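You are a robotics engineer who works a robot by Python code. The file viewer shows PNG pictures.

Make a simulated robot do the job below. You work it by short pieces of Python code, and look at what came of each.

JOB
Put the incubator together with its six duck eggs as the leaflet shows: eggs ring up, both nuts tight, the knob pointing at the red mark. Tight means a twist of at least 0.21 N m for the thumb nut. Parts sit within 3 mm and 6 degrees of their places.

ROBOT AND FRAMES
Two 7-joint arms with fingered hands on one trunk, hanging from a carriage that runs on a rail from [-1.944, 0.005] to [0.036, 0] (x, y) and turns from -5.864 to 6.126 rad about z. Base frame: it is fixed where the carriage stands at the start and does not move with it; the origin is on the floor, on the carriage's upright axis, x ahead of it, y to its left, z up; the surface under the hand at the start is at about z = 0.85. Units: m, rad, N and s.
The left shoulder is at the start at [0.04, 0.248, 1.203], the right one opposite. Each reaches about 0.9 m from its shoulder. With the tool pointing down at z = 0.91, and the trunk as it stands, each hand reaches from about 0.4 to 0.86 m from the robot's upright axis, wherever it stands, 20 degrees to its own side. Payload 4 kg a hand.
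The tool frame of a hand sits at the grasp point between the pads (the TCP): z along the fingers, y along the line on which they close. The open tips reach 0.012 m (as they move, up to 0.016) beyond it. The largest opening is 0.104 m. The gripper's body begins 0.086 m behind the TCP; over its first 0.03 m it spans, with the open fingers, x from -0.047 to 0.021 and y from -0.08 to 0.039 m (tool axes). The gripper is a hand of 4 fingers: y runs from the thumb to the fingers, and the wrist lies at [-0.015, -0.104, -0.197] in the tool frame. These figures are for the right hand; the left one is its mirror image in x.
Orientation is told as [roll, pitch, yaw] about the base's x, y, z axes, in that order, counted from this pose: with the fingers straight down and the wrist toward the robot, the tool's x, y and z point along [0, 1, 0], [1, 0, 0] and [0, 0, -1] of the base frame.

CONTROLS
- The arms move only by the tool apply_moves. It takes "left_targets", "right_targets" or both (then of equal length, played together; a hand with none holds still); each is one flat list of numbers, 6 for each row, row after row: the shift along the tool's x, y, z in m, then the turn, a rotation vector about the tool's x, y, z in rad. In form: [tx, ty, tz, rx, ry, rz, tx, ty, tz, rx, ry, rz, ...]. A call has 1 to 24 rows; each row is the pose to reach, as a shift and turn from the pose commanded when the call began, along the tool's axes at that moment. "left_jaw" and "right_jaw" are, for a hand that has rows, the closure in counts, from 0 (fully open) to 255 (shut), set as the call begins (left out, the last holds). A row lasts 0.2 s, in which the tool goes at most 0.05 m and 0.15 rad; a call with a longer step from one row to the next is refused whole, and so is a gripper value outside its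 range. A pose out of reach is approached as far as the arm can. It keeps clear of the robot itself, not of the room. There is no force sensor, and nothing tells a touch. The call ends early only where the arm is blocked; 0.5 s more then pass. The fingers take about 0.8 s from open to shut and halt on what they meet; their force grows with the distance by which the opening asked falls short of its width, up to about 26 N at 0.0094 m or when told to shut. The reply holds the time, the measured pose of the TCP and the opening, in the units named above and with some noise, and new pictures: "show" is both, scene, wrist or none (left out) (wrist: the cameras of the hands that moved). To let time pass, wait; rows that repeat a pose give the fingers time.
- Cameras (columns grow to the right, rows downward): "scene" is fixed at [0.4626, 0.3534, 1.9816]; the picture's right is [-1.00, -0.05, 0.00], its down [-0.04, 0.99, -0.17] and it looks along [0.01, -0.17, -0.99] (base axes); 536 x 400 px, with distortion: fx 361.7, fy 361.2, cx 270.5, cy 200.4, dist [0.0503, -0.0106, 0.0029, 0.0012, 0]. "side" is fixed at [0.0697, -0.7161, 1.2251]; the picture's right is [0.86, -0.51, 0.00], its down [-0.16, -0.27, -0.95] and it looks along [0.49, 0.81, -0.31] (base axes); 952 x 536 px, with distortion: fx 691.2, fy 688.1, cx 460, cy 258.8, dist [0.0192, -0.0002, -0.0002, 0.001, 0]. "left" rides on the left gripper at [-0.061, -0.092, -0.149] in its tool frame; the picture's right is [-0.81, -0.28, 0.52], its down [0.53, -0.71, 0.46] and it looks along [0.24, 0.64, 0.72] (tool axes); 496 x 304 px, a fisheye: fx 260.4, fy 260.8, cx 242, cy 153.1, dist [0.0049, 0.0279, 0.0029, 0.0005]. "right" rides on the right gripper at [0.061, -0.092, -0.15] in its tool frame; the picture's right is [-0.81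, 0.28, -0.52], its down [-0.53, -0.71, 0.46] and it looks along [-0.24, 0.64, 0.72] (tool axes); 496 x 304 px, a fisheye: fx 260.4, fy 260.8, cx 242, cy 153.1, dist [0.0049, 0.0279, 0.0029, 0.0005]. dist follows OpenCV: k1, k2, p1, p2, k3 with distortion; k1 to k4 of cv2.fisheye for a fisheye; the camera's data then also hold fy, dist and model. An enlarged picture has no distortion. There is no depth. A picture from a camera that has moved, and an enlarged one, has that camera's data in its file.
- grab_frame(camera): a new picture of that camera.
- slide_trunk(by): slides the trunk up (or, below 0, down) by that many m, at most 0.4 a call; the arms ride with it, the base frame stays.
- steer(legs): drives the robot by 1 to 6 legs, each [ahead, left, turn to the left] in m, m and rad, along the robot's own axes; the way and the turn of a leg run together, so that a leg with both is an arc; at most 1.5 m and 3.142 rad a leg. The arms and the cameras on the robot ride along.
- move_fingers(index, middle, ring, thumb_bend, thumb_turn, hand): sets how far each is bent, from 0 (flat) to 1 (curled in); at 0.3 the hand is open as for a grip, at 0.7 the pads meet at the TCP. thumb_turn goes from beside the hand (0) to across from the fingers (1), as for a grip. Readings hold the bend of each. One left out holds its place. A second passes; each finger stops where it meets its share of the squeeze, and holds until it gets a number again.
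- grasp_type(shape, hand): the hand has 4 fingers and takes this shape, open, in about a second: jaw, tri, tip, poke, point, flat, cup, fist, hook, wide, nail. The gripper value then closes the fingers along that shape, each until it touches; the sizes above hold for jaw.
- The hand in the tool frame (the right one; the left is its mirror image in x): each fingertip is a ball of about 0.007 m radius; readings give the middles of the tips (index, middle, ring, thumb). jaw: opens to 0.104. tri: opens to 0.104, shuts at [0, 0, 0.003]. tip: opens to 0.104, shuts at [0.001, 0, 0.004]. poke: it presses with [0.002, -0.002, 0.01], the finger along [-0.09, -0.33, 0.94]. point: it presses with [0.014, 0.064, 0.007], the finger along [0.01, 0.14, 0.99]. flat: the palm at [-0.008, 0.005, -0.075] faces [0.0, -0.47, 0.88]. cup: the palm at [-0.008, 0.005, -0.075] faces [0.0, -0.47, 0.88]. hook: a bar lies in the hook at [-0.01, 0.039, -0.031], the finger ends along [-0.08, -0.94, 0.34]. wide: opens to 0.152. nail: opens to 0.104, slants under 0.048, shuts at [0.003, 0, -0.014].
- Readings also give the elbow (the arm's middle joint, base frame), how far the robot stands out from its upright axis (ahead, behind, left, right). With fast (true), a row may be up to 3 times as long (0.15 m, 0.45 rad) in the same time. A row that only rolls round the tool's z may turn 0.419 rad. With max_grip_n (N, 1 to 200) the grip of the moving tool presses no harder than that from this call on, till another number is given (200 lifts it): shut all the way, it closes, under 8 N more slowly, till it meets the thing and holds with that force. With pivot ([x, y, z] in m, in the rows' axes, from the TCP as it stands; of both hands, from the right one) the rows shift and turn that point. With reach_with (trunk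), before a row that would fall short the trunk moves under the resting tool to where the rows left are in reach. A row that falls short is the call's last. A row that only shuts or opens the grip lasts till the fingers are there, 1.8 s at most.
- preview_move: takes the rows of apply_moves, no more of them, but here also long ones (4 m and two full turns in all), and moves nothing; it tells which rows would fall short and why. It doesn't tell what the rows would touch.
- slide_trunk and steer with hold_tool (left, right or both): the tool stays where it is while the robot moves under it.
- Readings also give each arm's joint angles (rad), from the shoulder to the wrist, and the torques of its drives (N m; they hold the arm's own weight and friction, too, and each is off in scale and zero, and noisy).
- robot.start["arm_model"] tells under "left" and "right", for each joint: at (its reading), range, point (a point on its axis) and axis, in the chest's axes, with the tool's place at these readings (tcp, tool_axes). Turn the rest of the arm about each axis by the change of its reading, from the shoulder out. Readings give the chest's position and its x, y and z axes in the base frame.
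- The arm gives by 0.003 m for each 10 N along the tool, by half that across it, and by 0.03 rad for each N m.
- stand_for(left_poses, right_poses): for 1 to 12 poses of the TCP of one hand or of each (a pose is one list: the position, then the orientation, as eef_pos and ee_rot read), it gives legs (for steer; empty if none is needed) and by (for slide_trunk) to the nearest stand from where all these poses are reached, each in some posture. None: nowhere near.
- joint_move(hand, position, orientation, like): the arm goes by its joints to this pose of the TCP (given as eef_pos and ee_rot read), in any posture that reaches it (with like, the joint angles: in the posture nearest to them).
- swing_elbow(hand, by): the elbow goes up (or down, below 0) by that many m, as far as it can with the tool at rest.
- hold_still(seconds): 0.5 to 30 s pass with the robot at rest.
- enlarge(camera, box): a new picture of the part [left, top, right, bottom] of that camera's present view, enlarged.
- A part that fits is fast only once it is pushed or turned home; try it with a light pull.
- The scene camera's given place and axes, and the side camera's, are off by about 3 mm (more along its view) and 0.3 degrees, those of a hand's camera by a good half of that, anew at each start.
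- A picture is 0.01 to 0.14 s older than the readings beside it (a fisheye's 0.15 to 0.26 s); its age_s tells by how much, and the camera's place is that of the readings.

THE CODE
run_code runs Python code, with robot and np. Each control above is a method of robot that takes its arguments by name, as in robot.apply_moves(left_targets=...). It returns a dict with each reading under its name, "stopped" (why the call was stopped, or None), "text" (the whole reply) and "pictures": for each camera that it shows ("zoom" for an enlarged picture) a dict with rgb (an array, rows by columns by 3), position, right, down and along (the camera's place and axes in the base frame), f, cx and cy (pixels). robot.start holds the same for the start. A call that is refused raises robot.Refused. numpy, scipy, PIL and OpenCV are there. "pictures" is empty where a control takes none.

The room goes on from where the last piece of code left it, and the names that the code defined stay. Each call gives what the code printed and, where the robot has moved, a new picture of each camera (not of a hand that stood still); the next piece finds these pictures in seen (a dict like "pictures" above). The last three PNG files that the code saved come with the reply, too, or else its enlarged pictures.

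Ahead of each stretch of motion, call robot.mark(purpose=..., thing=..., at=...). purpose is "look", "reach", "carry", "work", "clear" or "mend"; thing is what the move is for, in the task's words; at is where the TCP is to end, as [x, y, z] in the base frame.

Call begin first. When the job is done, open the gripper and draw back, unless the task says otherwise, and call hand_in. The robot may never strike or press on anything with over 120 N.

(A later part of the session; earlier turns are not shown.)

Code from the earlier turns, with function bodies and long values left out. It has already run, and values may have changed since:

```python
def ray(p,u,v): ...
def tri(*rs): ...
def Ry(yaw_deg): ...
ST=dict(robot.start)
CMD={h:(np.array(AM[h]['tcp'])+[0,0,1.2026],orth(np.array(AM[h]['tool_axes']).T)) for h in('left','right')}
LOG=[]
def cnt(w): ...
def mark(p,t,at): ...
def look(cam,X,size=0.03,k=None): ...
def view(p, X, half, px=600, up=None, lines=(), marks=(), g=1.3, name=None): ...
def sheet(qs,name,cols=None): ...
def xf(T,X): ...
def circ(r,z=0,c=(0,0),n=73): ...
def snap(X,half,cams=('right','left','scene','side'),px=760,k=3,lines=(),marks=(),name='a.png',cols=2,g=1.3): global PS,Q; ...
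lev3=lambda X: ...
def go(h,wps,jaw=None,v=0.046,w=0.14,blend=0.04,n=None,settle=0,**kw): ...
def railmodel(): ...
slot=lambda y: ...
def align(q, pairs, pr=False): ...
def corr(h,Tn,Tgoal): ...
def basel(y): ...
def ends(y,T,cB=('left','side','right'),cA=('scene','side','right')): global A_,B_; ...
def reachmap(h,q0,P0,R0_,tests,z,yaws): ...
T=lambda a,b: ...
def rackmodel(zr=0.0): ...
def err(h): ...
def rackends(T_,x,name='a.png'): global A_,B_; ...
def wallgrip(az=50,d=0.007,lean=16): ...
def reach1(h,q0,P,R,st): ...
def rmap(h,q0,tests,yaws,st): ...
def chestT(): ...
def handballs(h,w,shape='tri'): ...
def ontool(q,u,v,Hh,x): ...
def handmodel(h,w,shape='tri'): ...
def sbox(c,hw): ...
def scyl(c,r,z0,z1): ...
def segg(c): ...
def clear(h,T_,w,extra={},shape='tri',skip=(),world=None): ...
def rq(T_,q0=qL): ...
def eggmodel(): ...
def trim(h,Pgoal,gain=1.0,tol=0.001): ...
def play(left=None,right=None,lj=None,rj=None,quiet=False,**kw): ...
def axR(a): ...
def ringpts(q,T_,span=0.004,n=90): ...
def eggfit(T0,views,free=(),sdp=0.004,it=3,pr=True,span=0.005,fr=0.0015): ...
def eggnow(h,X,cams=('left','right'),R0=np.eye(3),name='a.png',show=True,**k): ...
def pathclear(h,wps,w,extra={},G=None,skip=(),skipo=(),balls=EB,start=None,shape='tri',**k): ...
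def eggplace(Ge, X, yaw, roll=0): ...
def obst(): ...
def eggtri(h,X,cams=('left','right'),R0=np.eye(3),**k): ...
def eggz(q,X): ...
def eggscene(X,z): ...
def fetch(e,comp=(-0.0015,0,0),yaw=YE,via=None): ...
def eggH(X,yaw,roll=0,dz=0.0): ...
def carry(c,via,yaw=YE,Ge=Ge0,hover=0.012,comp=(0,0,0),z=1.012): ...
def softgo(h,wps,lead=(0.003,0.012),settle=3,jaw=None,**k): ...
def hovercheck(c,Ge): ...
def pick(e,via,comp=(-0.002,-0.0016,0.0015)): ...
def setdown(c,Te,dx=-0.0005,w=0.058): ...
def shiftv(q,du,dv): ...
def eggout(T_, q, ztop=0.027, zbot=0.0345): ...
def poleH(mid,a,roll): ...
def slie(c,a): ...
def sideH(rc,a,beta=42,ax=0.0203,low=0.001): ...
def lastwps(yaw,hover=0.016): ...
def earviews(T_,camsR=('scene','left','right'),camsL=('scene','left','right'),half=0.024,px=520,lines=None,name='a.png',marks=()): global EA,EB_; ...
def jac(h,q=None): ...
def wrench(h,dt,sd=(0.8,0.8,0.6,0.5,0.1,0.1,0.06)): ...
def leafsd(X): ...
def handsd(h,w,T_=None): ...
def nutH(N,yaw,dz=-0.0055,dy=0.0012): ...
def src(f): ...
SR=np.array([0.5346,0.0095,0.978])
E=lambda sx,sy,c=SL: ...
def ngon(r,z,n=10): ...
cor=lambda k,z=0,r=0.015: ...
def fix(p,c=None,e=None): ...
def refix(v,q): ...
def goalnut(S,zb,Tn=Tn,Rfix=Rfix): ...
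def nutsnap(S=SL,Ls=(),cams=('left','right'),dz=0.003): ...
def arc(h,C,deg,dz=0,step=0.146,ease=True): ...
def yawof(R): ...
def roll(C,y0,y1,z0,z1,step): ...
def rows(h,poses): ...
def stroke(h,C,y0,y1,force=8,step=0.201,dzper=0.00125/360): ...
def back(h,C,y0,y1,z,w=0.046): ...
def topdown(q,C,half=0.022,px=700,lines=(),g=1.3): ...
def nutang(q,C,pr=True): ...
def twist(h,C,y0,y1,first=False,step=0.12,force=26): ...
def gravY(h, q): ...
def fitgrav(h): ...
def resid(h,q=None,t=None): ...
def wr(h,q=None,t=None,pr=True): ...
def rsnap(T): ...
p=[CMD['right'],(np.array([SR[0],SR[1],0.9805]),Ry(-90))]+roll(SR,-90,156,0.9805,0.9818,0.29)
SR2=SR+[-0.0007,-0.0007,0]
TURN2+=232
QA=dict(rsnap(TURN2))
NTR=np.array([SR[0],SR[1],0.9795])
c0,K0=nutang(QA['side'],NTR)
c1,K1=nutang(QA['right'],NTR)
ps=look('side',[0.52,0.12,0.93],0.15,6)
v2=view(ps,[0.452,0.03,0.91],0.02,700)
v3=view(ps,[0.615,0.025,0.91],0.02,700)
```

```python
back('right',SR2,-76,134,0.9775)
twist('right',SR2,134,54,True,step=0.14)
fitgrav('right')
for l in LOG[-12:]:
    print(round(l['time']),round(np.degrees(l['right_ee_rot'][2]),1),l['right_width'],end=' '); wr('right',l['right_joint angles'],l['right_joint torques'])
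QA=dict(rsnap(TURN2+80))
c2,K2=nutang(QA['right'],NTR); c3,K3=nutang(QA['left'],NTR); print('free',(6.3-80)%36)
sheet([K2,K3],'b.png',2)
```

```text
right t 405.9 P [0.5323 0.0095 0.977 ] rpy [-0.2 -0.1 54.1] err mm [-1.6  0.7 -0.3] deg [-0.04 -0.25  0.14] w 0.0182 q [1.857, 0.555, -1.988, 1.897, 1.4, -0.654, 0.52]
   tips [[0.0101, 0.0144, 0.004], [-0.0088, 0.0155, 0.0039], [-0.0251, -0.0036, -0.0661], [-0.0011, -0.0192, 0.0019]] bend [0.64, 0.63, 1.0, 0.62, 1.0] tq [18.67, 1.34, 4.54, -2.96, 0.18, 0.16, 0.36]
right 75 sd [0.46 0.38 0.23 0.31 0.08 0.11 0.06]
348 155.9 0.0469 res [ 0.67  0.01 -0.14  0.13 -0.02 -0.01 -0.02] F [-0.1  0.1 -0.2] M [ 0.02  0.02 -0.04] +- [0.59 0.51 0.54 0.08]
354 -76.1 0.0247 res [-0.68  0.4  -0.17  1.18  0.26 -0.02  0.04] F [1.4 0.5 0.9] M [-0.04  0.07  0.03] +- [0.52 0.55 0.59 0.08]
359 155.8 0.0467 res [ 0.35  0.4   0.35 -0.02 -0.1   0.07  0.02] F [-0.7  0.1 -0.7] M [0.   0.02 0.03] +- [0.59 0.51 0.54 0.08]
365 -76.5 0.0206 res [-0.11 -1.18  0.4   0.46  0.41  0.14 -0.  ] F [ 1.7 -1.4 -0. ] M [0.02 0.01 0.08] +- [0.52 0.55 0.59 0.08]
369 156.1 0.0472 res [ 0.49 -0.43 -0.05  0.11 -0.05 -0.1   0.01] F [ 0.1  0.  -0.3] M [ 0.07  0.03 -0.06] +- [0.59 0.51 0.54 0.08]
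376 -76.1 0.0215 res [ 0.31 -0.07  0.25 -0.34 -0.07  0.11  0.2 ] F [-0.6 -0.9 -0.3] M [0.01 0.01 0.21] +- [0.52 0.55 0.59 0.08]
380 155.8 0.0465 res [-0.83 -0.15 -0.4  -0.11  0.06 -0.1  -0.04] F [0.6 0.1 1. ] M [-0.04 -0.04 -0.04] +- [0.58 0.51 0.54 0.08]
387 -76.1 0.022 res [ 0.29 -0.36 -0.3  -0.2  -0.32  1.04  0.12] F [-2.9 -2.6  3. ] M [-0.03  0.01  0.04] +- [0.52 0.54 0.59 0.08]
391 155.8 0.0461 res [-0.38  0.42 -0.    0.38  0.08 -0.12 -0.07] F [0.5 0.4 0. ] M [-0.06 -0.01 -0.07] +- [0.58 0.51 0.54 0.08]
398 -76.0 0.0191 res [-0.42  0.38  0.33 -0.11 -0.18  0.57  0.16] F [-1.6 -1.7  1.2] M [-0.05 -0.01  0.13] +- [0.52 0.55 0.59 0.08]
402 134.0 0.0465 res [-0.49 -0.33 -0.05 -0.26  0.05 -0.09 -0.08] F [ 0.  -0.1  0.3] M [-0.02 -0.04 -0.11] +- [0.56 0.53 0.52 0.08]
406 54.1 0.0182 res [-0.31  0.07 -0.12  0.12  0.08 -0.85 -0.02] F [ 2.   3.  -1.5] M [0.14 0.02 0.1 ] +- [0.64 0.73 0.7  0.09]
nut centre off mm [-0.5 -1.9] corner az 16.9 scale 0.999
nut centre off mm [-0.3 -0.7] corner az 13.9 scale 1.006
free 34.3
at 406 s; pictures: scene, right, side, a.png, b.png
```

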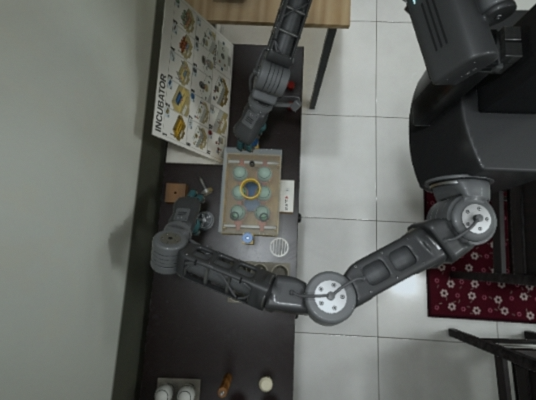

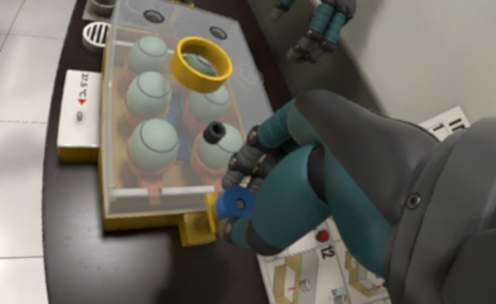

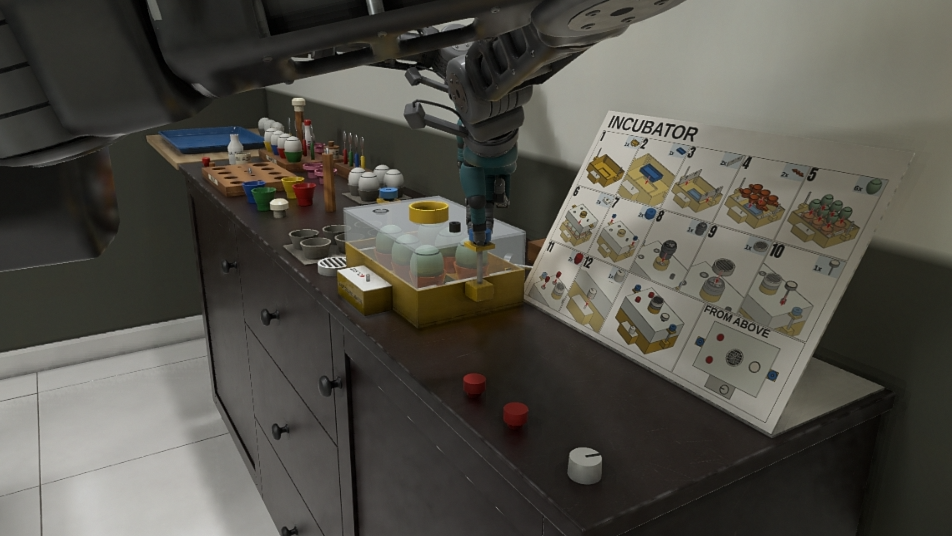

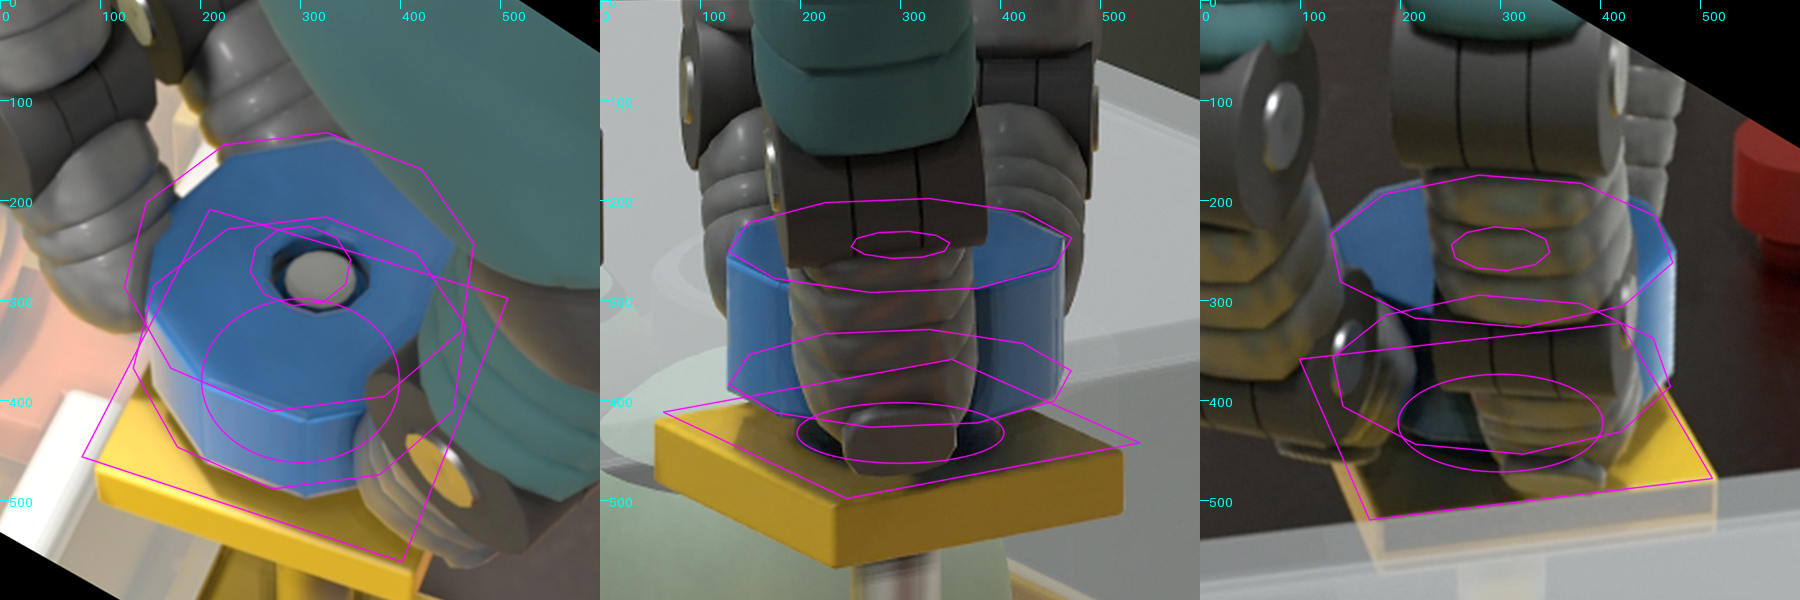

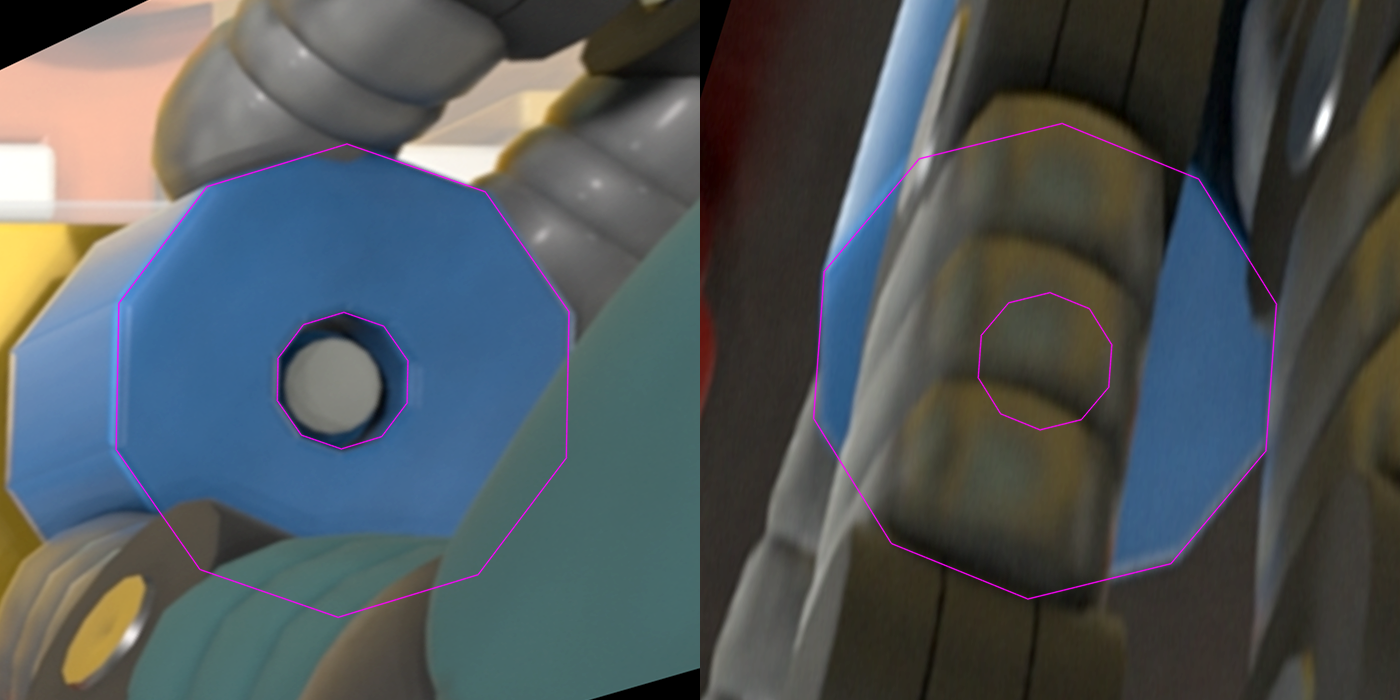

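```python
def tw2(y0,y1):
    p=roll(SR2,y0,y1,CMD['right'][0][2],CMD['right'][0][2],0.1); play(right=p+[p[-1]]*2); wr('right')
    QA=dict(rsnap(TURN2+134-y1))
    c,K=nutang(QA['right'],NTR); c_,K_=nutang(QA['side'],NTR); print('relative to hand',(c-np.degrees(ST['right_ee_rot'][2]))%36)
    sheet([K,K_],'b.png',2); return c
print('rel before',(c2-54.1)%36)
c4=tw2(54,29)
```

```text
rel before 34.832903155483166
right t 407.5 P [0.534  0.0083 0.9766] rpy [-0.2 -0.2 29. ] err mm [ 0.1 -0.5 -0.7] deg [-0.07 -0.23  0.05] w 0.0182 q [1.866, 0.496, -1.981, 1.97, 1.07, -0.897, 1.216]
   tips [[0.0115, 0.014, 0.0037], [-0.0069, 0.0168, 0.0042], [-0.0251, -0.0036, -0.0661], [0.0007, -0.0195, 0.0019]] bend [0.64, 0.63, 1.0, 0.62, 1.0] tq [17.14, -0.45, 4.85, -1.72, 0.26, 0.7, 0.46]
res [-1.5  -1.88  0.26  1.64  0.47 -0.02  0.09] F [ 3.3 -1.   0.2] M [0.13 0.07 0.14] +- [0.65 0.7  0.71 0.08]
nut centre off mm [ 0.6 -0.6] corner az 28.6 scale 1.018
nut centre off mm [-1.7 -2.1] corner az 28.7 scale 1.006
relative to hand 35.53339297054059
at 408 s; pictures: scene, right, side, a.png, b.png
```

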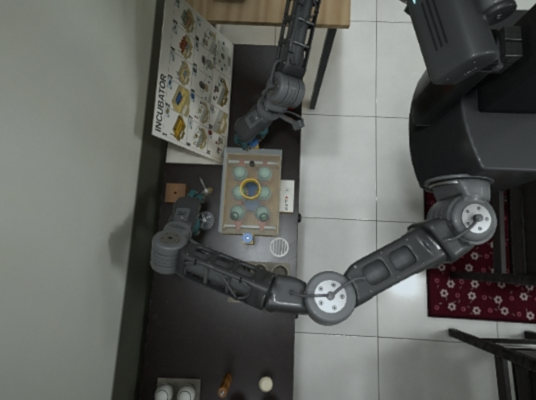

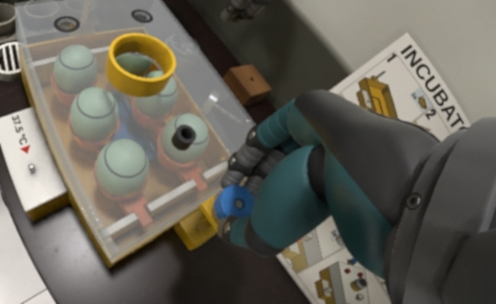

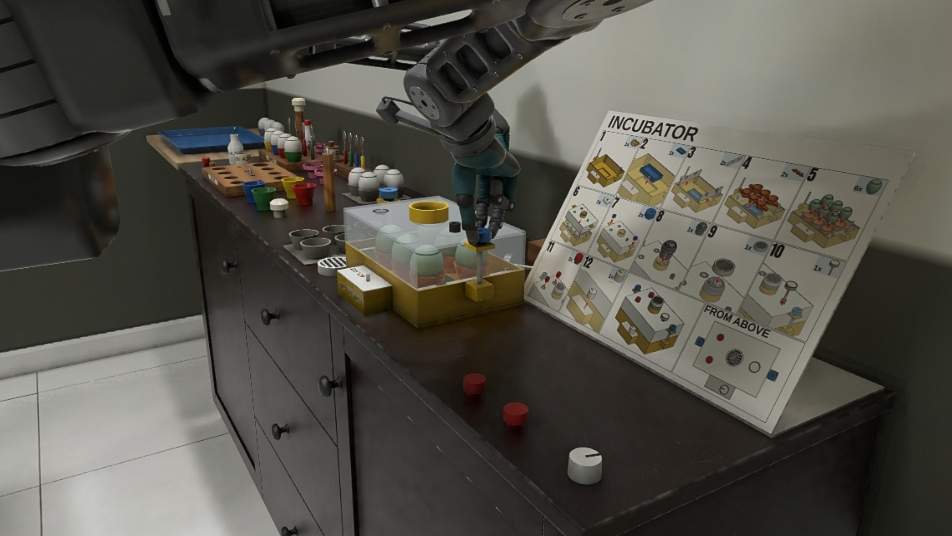

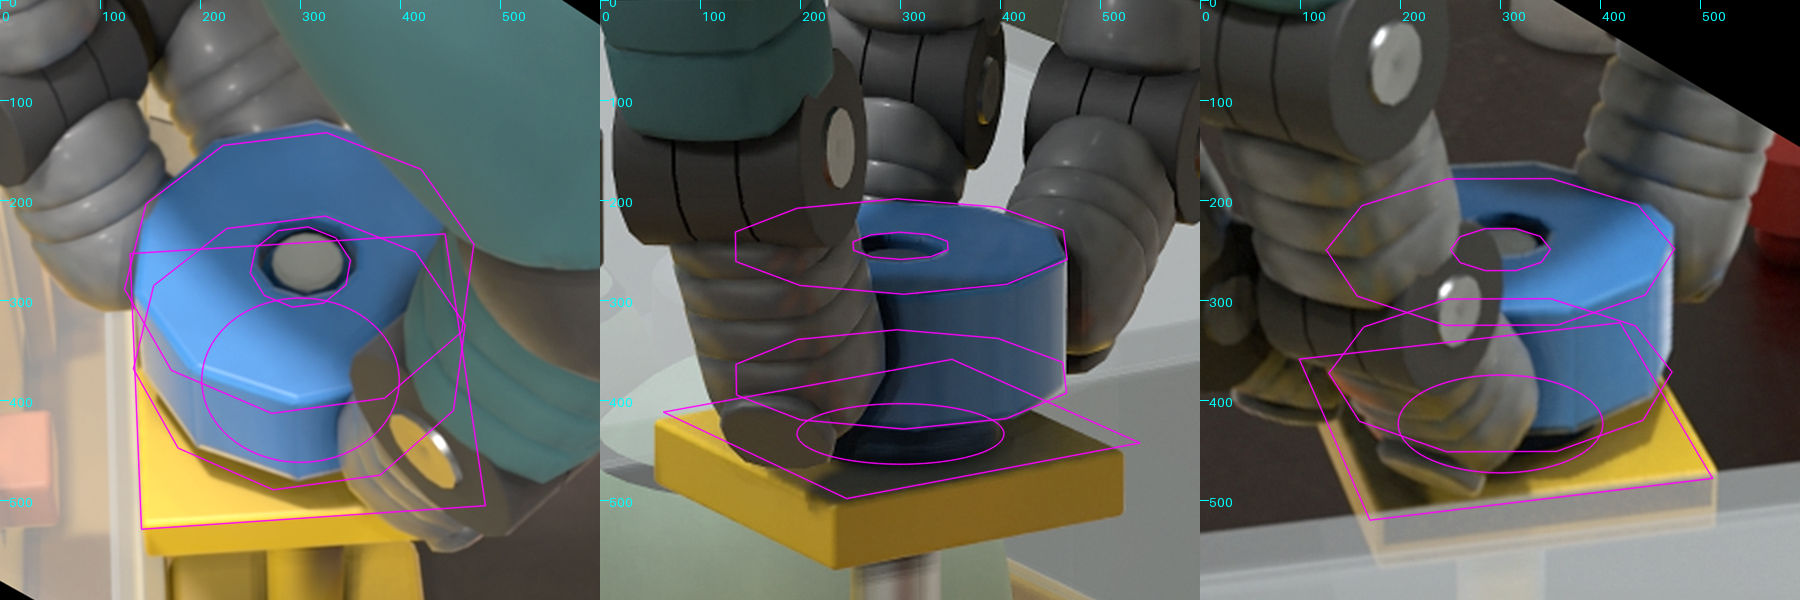

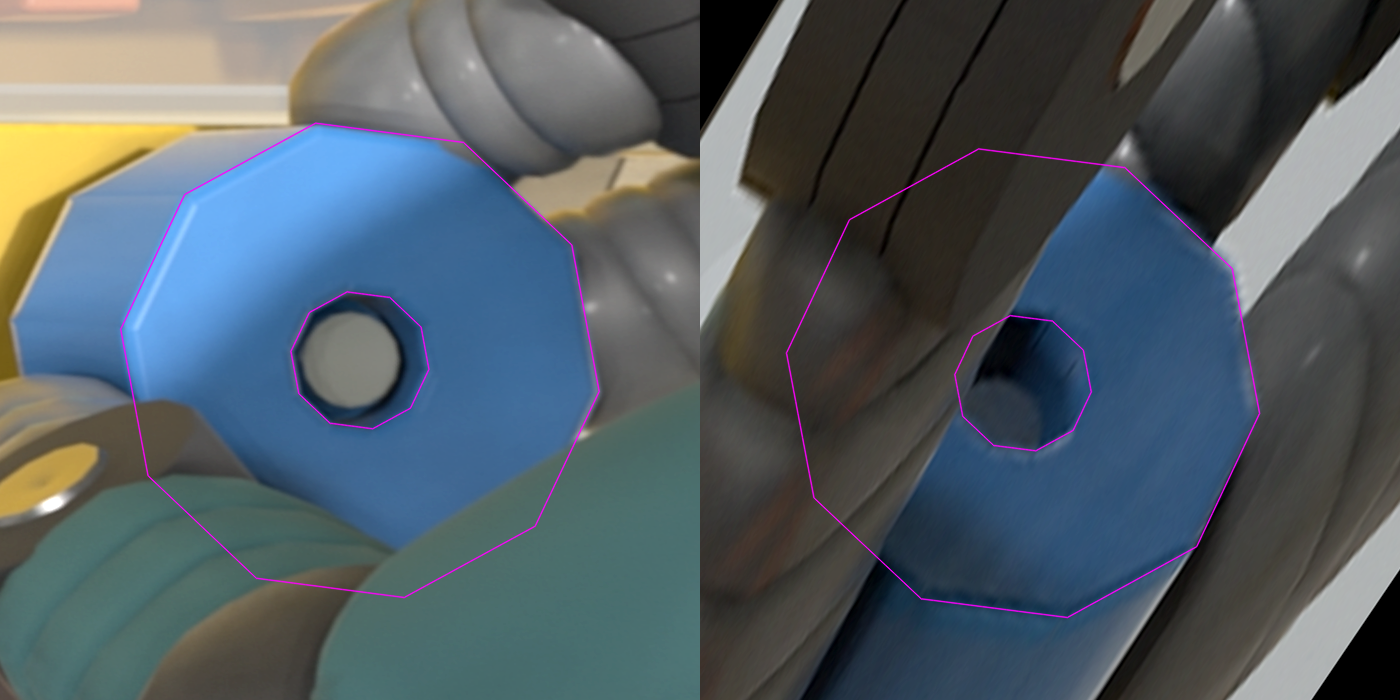

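```python
c5=tw2(29,4)
```

```text
right t 409.6 P [0.5352 0.0075 0.976 ] rpy [-0.2 -0.3  4.4] err mm [ 1.3 -1.3 -1.3] deg [-0.15 -0.36  0.35] w 0.0179 q [1.862, 0.384, -1.955, 1.957, 1.033, -1.21, 1.669]
   tips [[0.0097, 0.016, 0.0042], [-0.0123, 0.0119, 0.0017], [-0.0251, -0.0036, -0.0661], [-0.0031, -0.0178, 0.002]] bend [0.63, 0.68, 1.0, 0.62, 1.0] tq [17.87, -0.3, 5.7, -1.55, -0.17, 1.01, 0.94]
res [-0.65 -1.78  1.16  2.25  0.24  0.61  0.56] F [ 3.  -4.1 -0.2] M [-0.    0.19  0.49] +- [0.61 0.62 0.67 0.08]
nut centre off mm [-2.  -1.7] corner az 27.0 scale 1.018
nut centre off mm [-1.8 -2.1] corner az 27.9 scale 1.002
relative to hand 22.654878724784815
at 410 s; pictures: scene, right, side, a.png, b.png
```

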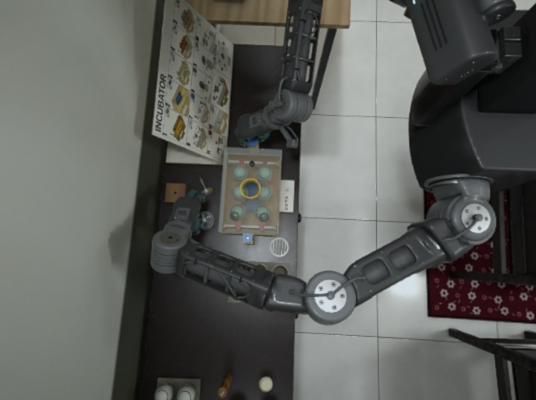

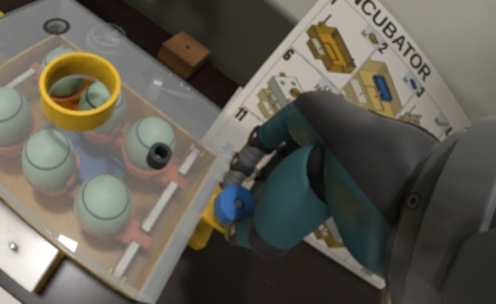

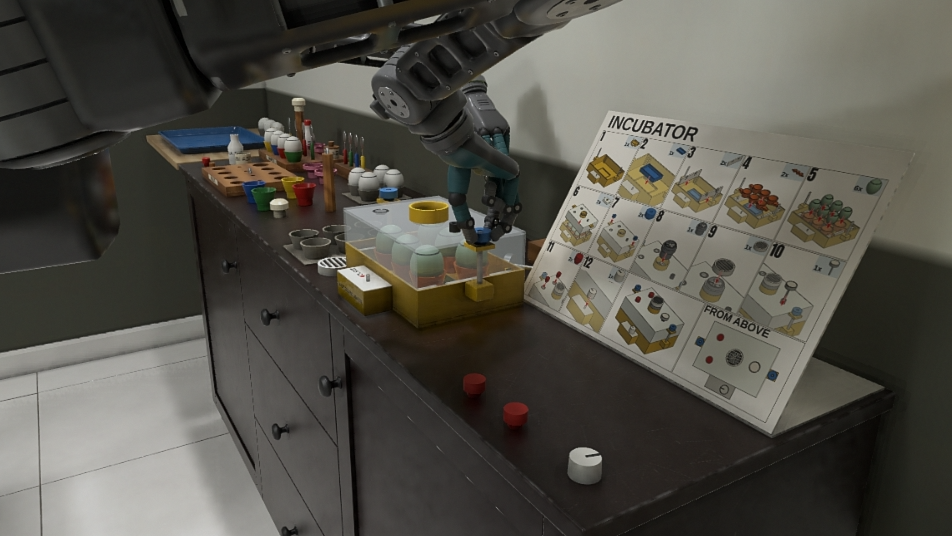

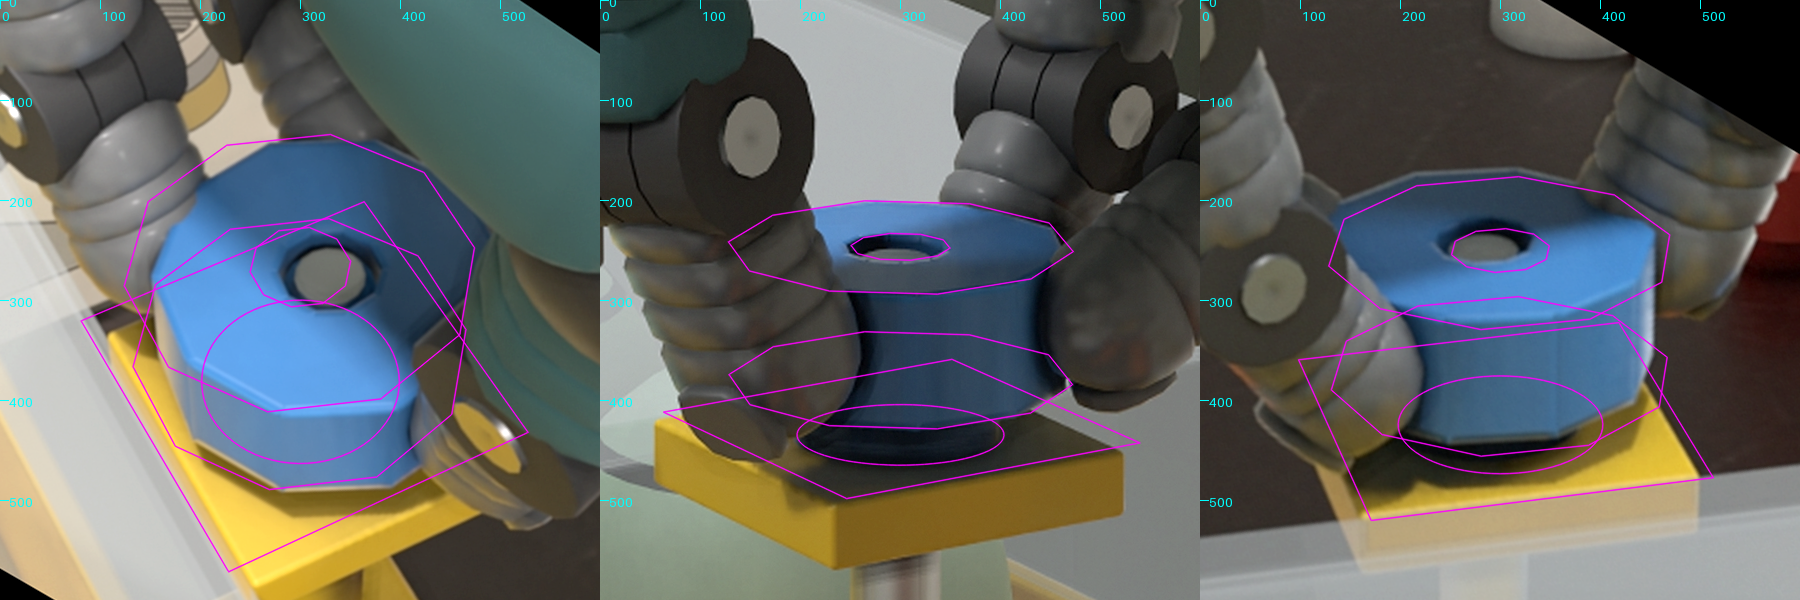

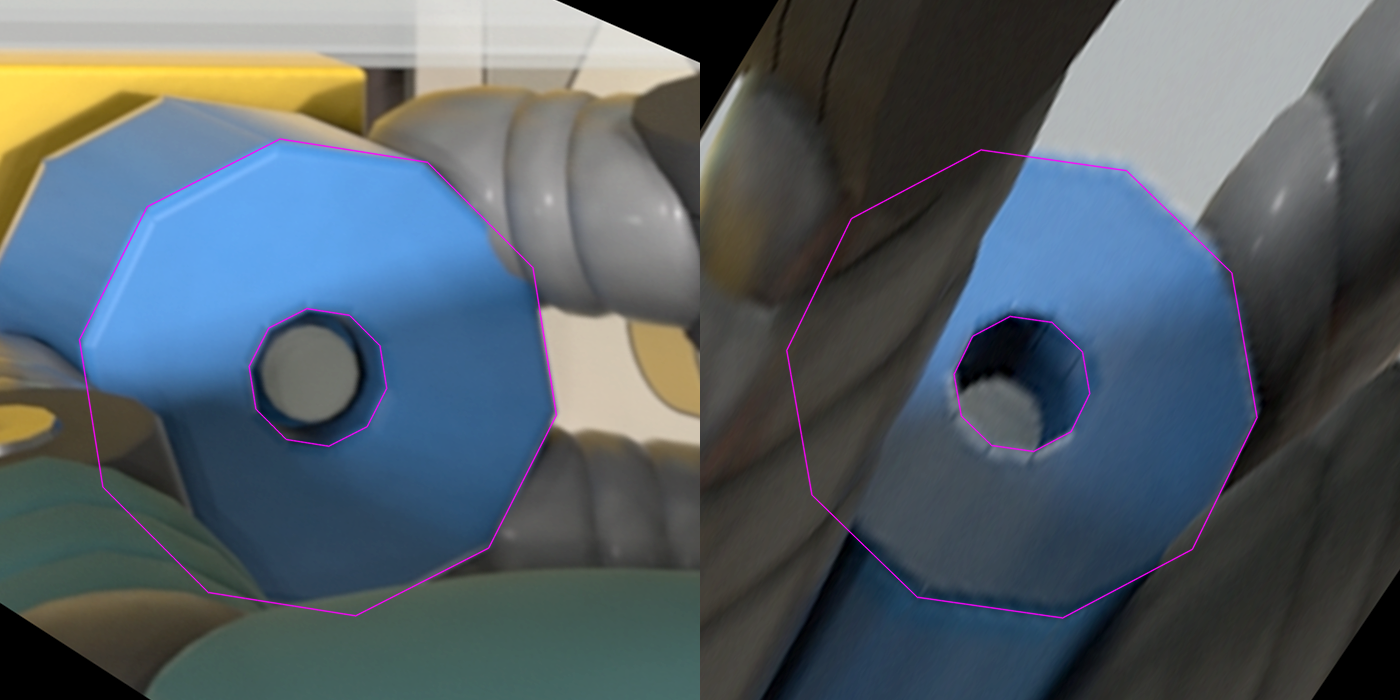

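```python
ps=look('side',[0.52,0.12,0.93],0.15,6)
v2=view(ps,[0.452,0.03,0.91],0.02,600); v3=view(ps,[0.615,0.025,0.91],0.02,600); v4=view(ps,[0.45,0.275,0.91],0.02,600); sheet([v4,v2,v3],'b.png',3)
TH0=np.array([0.683,0.132,0.86])
snap(TH0,0.05,cams=('scene','left','right','side'),k=6,px=850); QT=dict(Q)
```

```text
at 410 s; pictures: b.png, a.png
```

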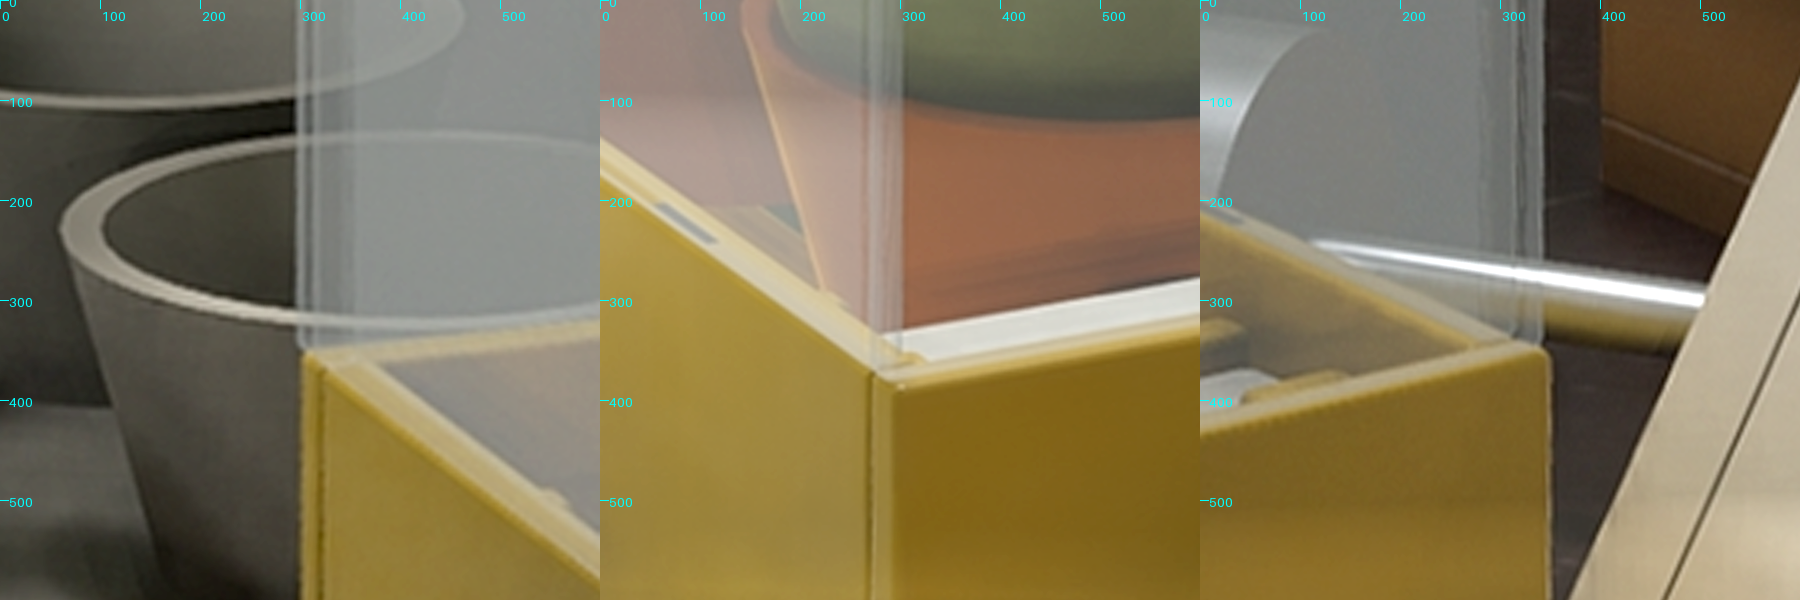

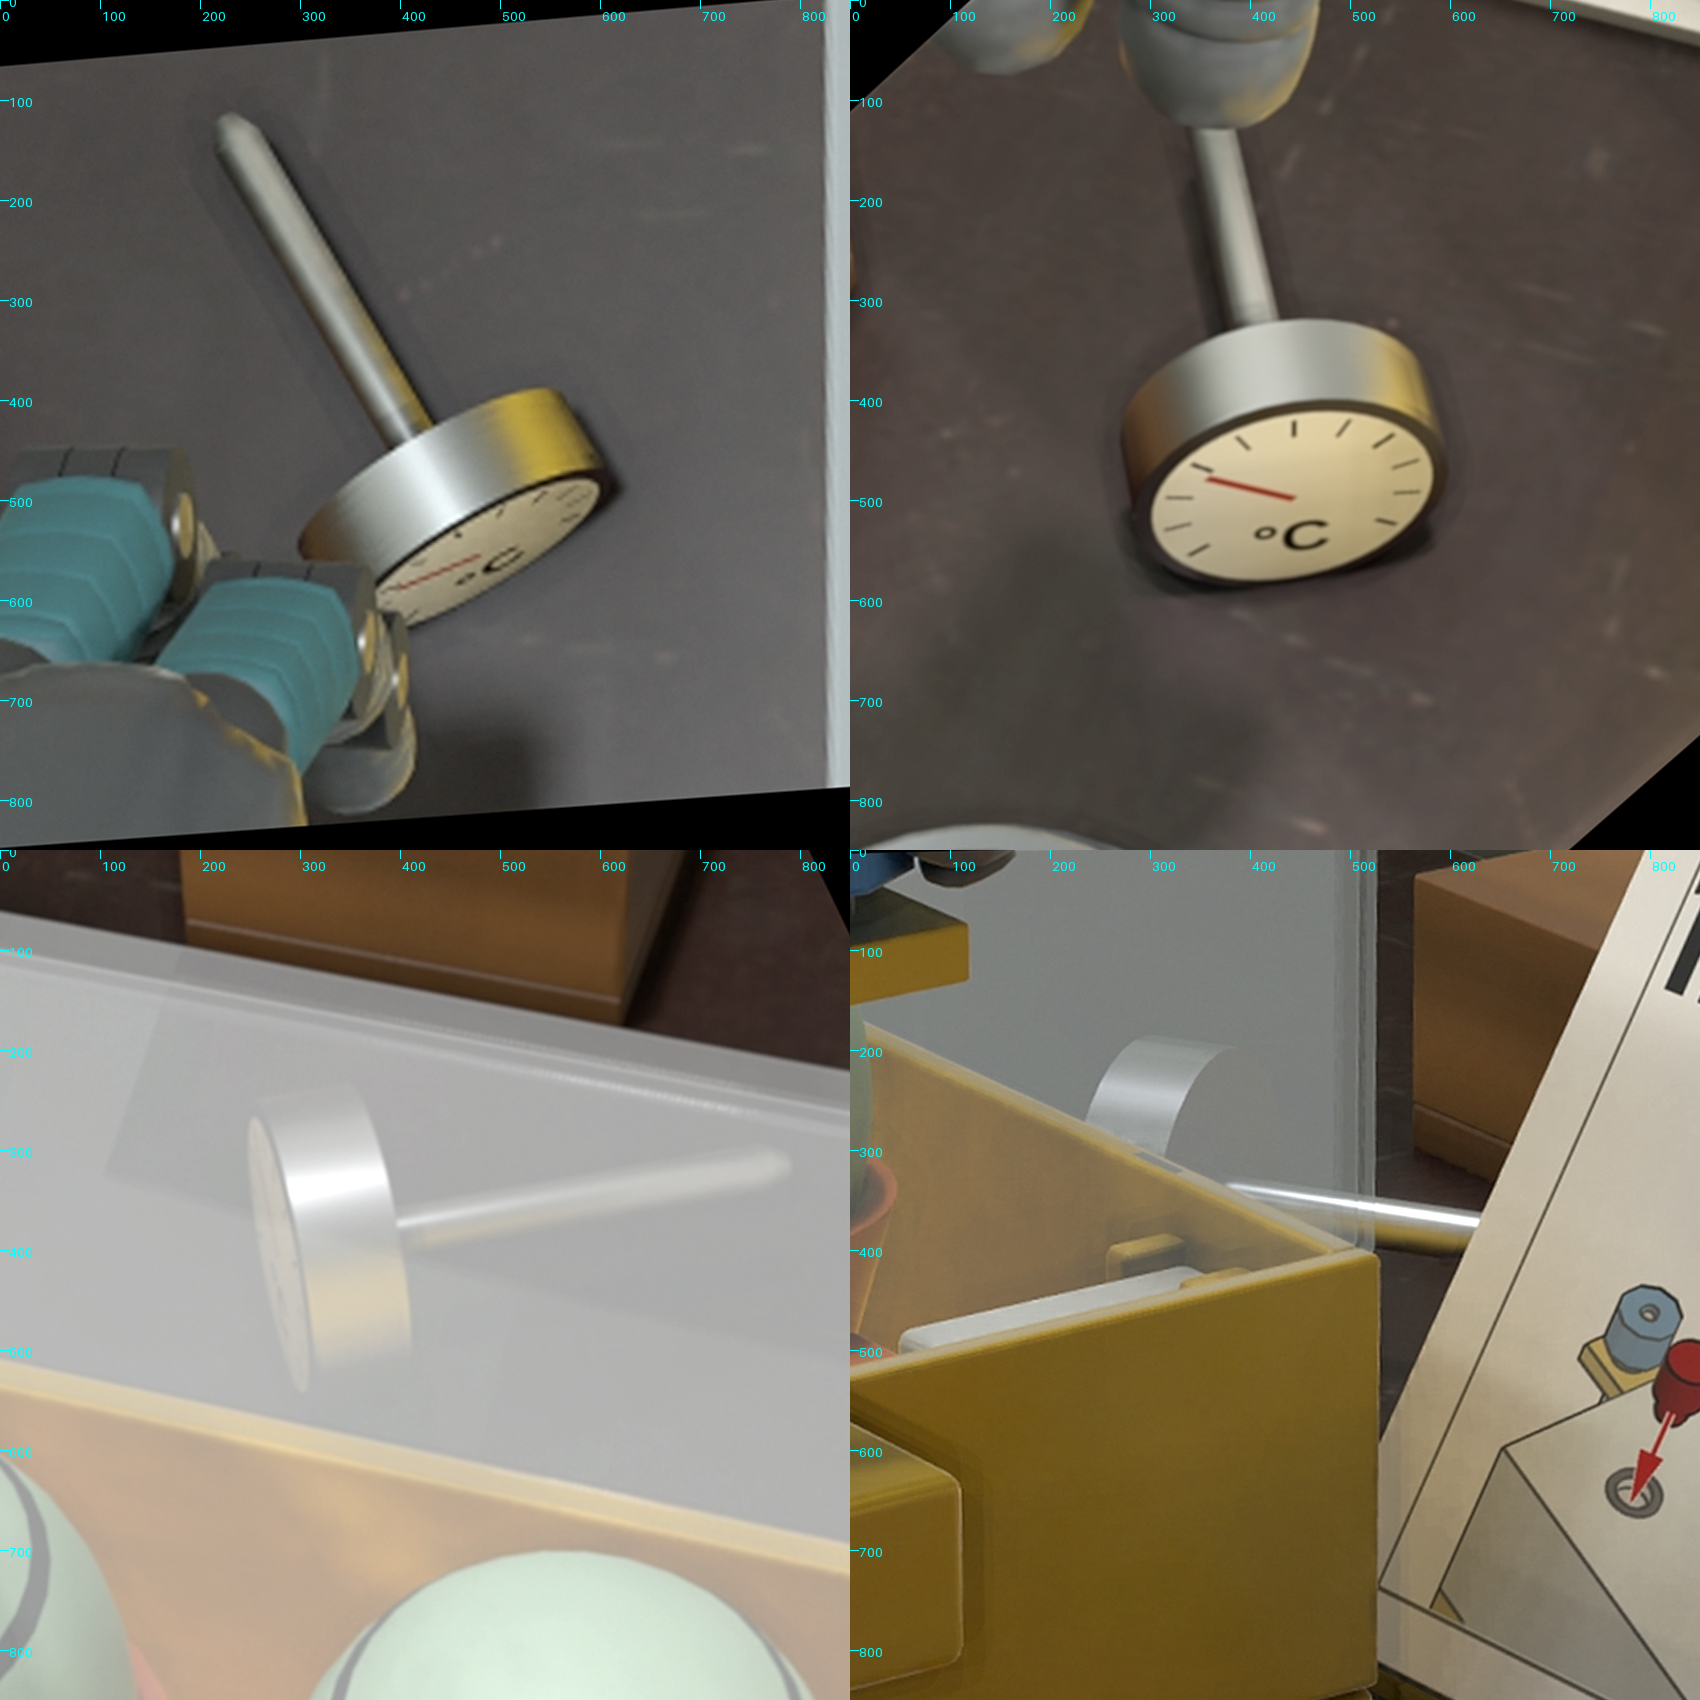

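```python
tip,e1=tri(ray(QT['scene'],226,120),ray(QT['right'],790,313)); face,e2=tri(ray(QT['scene'],478,557),ray(QT['left'],445,497),ray(QT['right'],278,403))
print(tip,e1,face,e2,np.linalg.norm(tip-face))
ax_=(face-tip)/np.linalg.norm(face-tip); print(ax_,np.degrees(np.arctan2(ax_[1],ax_[0])),np.degrees(np.arcsin(ax_[2])))
THM=[circ(.018,0),circ(.018,-.012),circ(.003,-.012),circ(.003,-.059),np.array([[0,0,0],[0,0,-.062]])]
TT=(face,axR(ax_))
sheet([view(QT[c],TH0,0.05,850,lines=[xf(TT,m) for m in THM]) for c in QT],'a.png',2)
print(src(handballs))
```

```text
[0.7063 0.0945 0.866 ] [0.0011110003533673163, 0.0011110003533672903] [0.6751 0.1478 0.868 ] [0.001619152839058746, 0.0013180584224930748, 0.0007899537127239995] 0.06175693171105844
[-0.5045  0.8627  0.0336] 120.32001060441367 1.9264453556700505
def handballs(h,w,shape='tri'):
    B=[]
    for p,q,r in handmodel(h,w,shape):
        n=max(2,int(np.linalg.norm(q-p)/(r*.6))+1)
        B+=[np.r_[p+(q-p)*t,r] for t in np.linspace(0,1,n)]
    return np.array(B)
at 410 s; pictures: a.png
```

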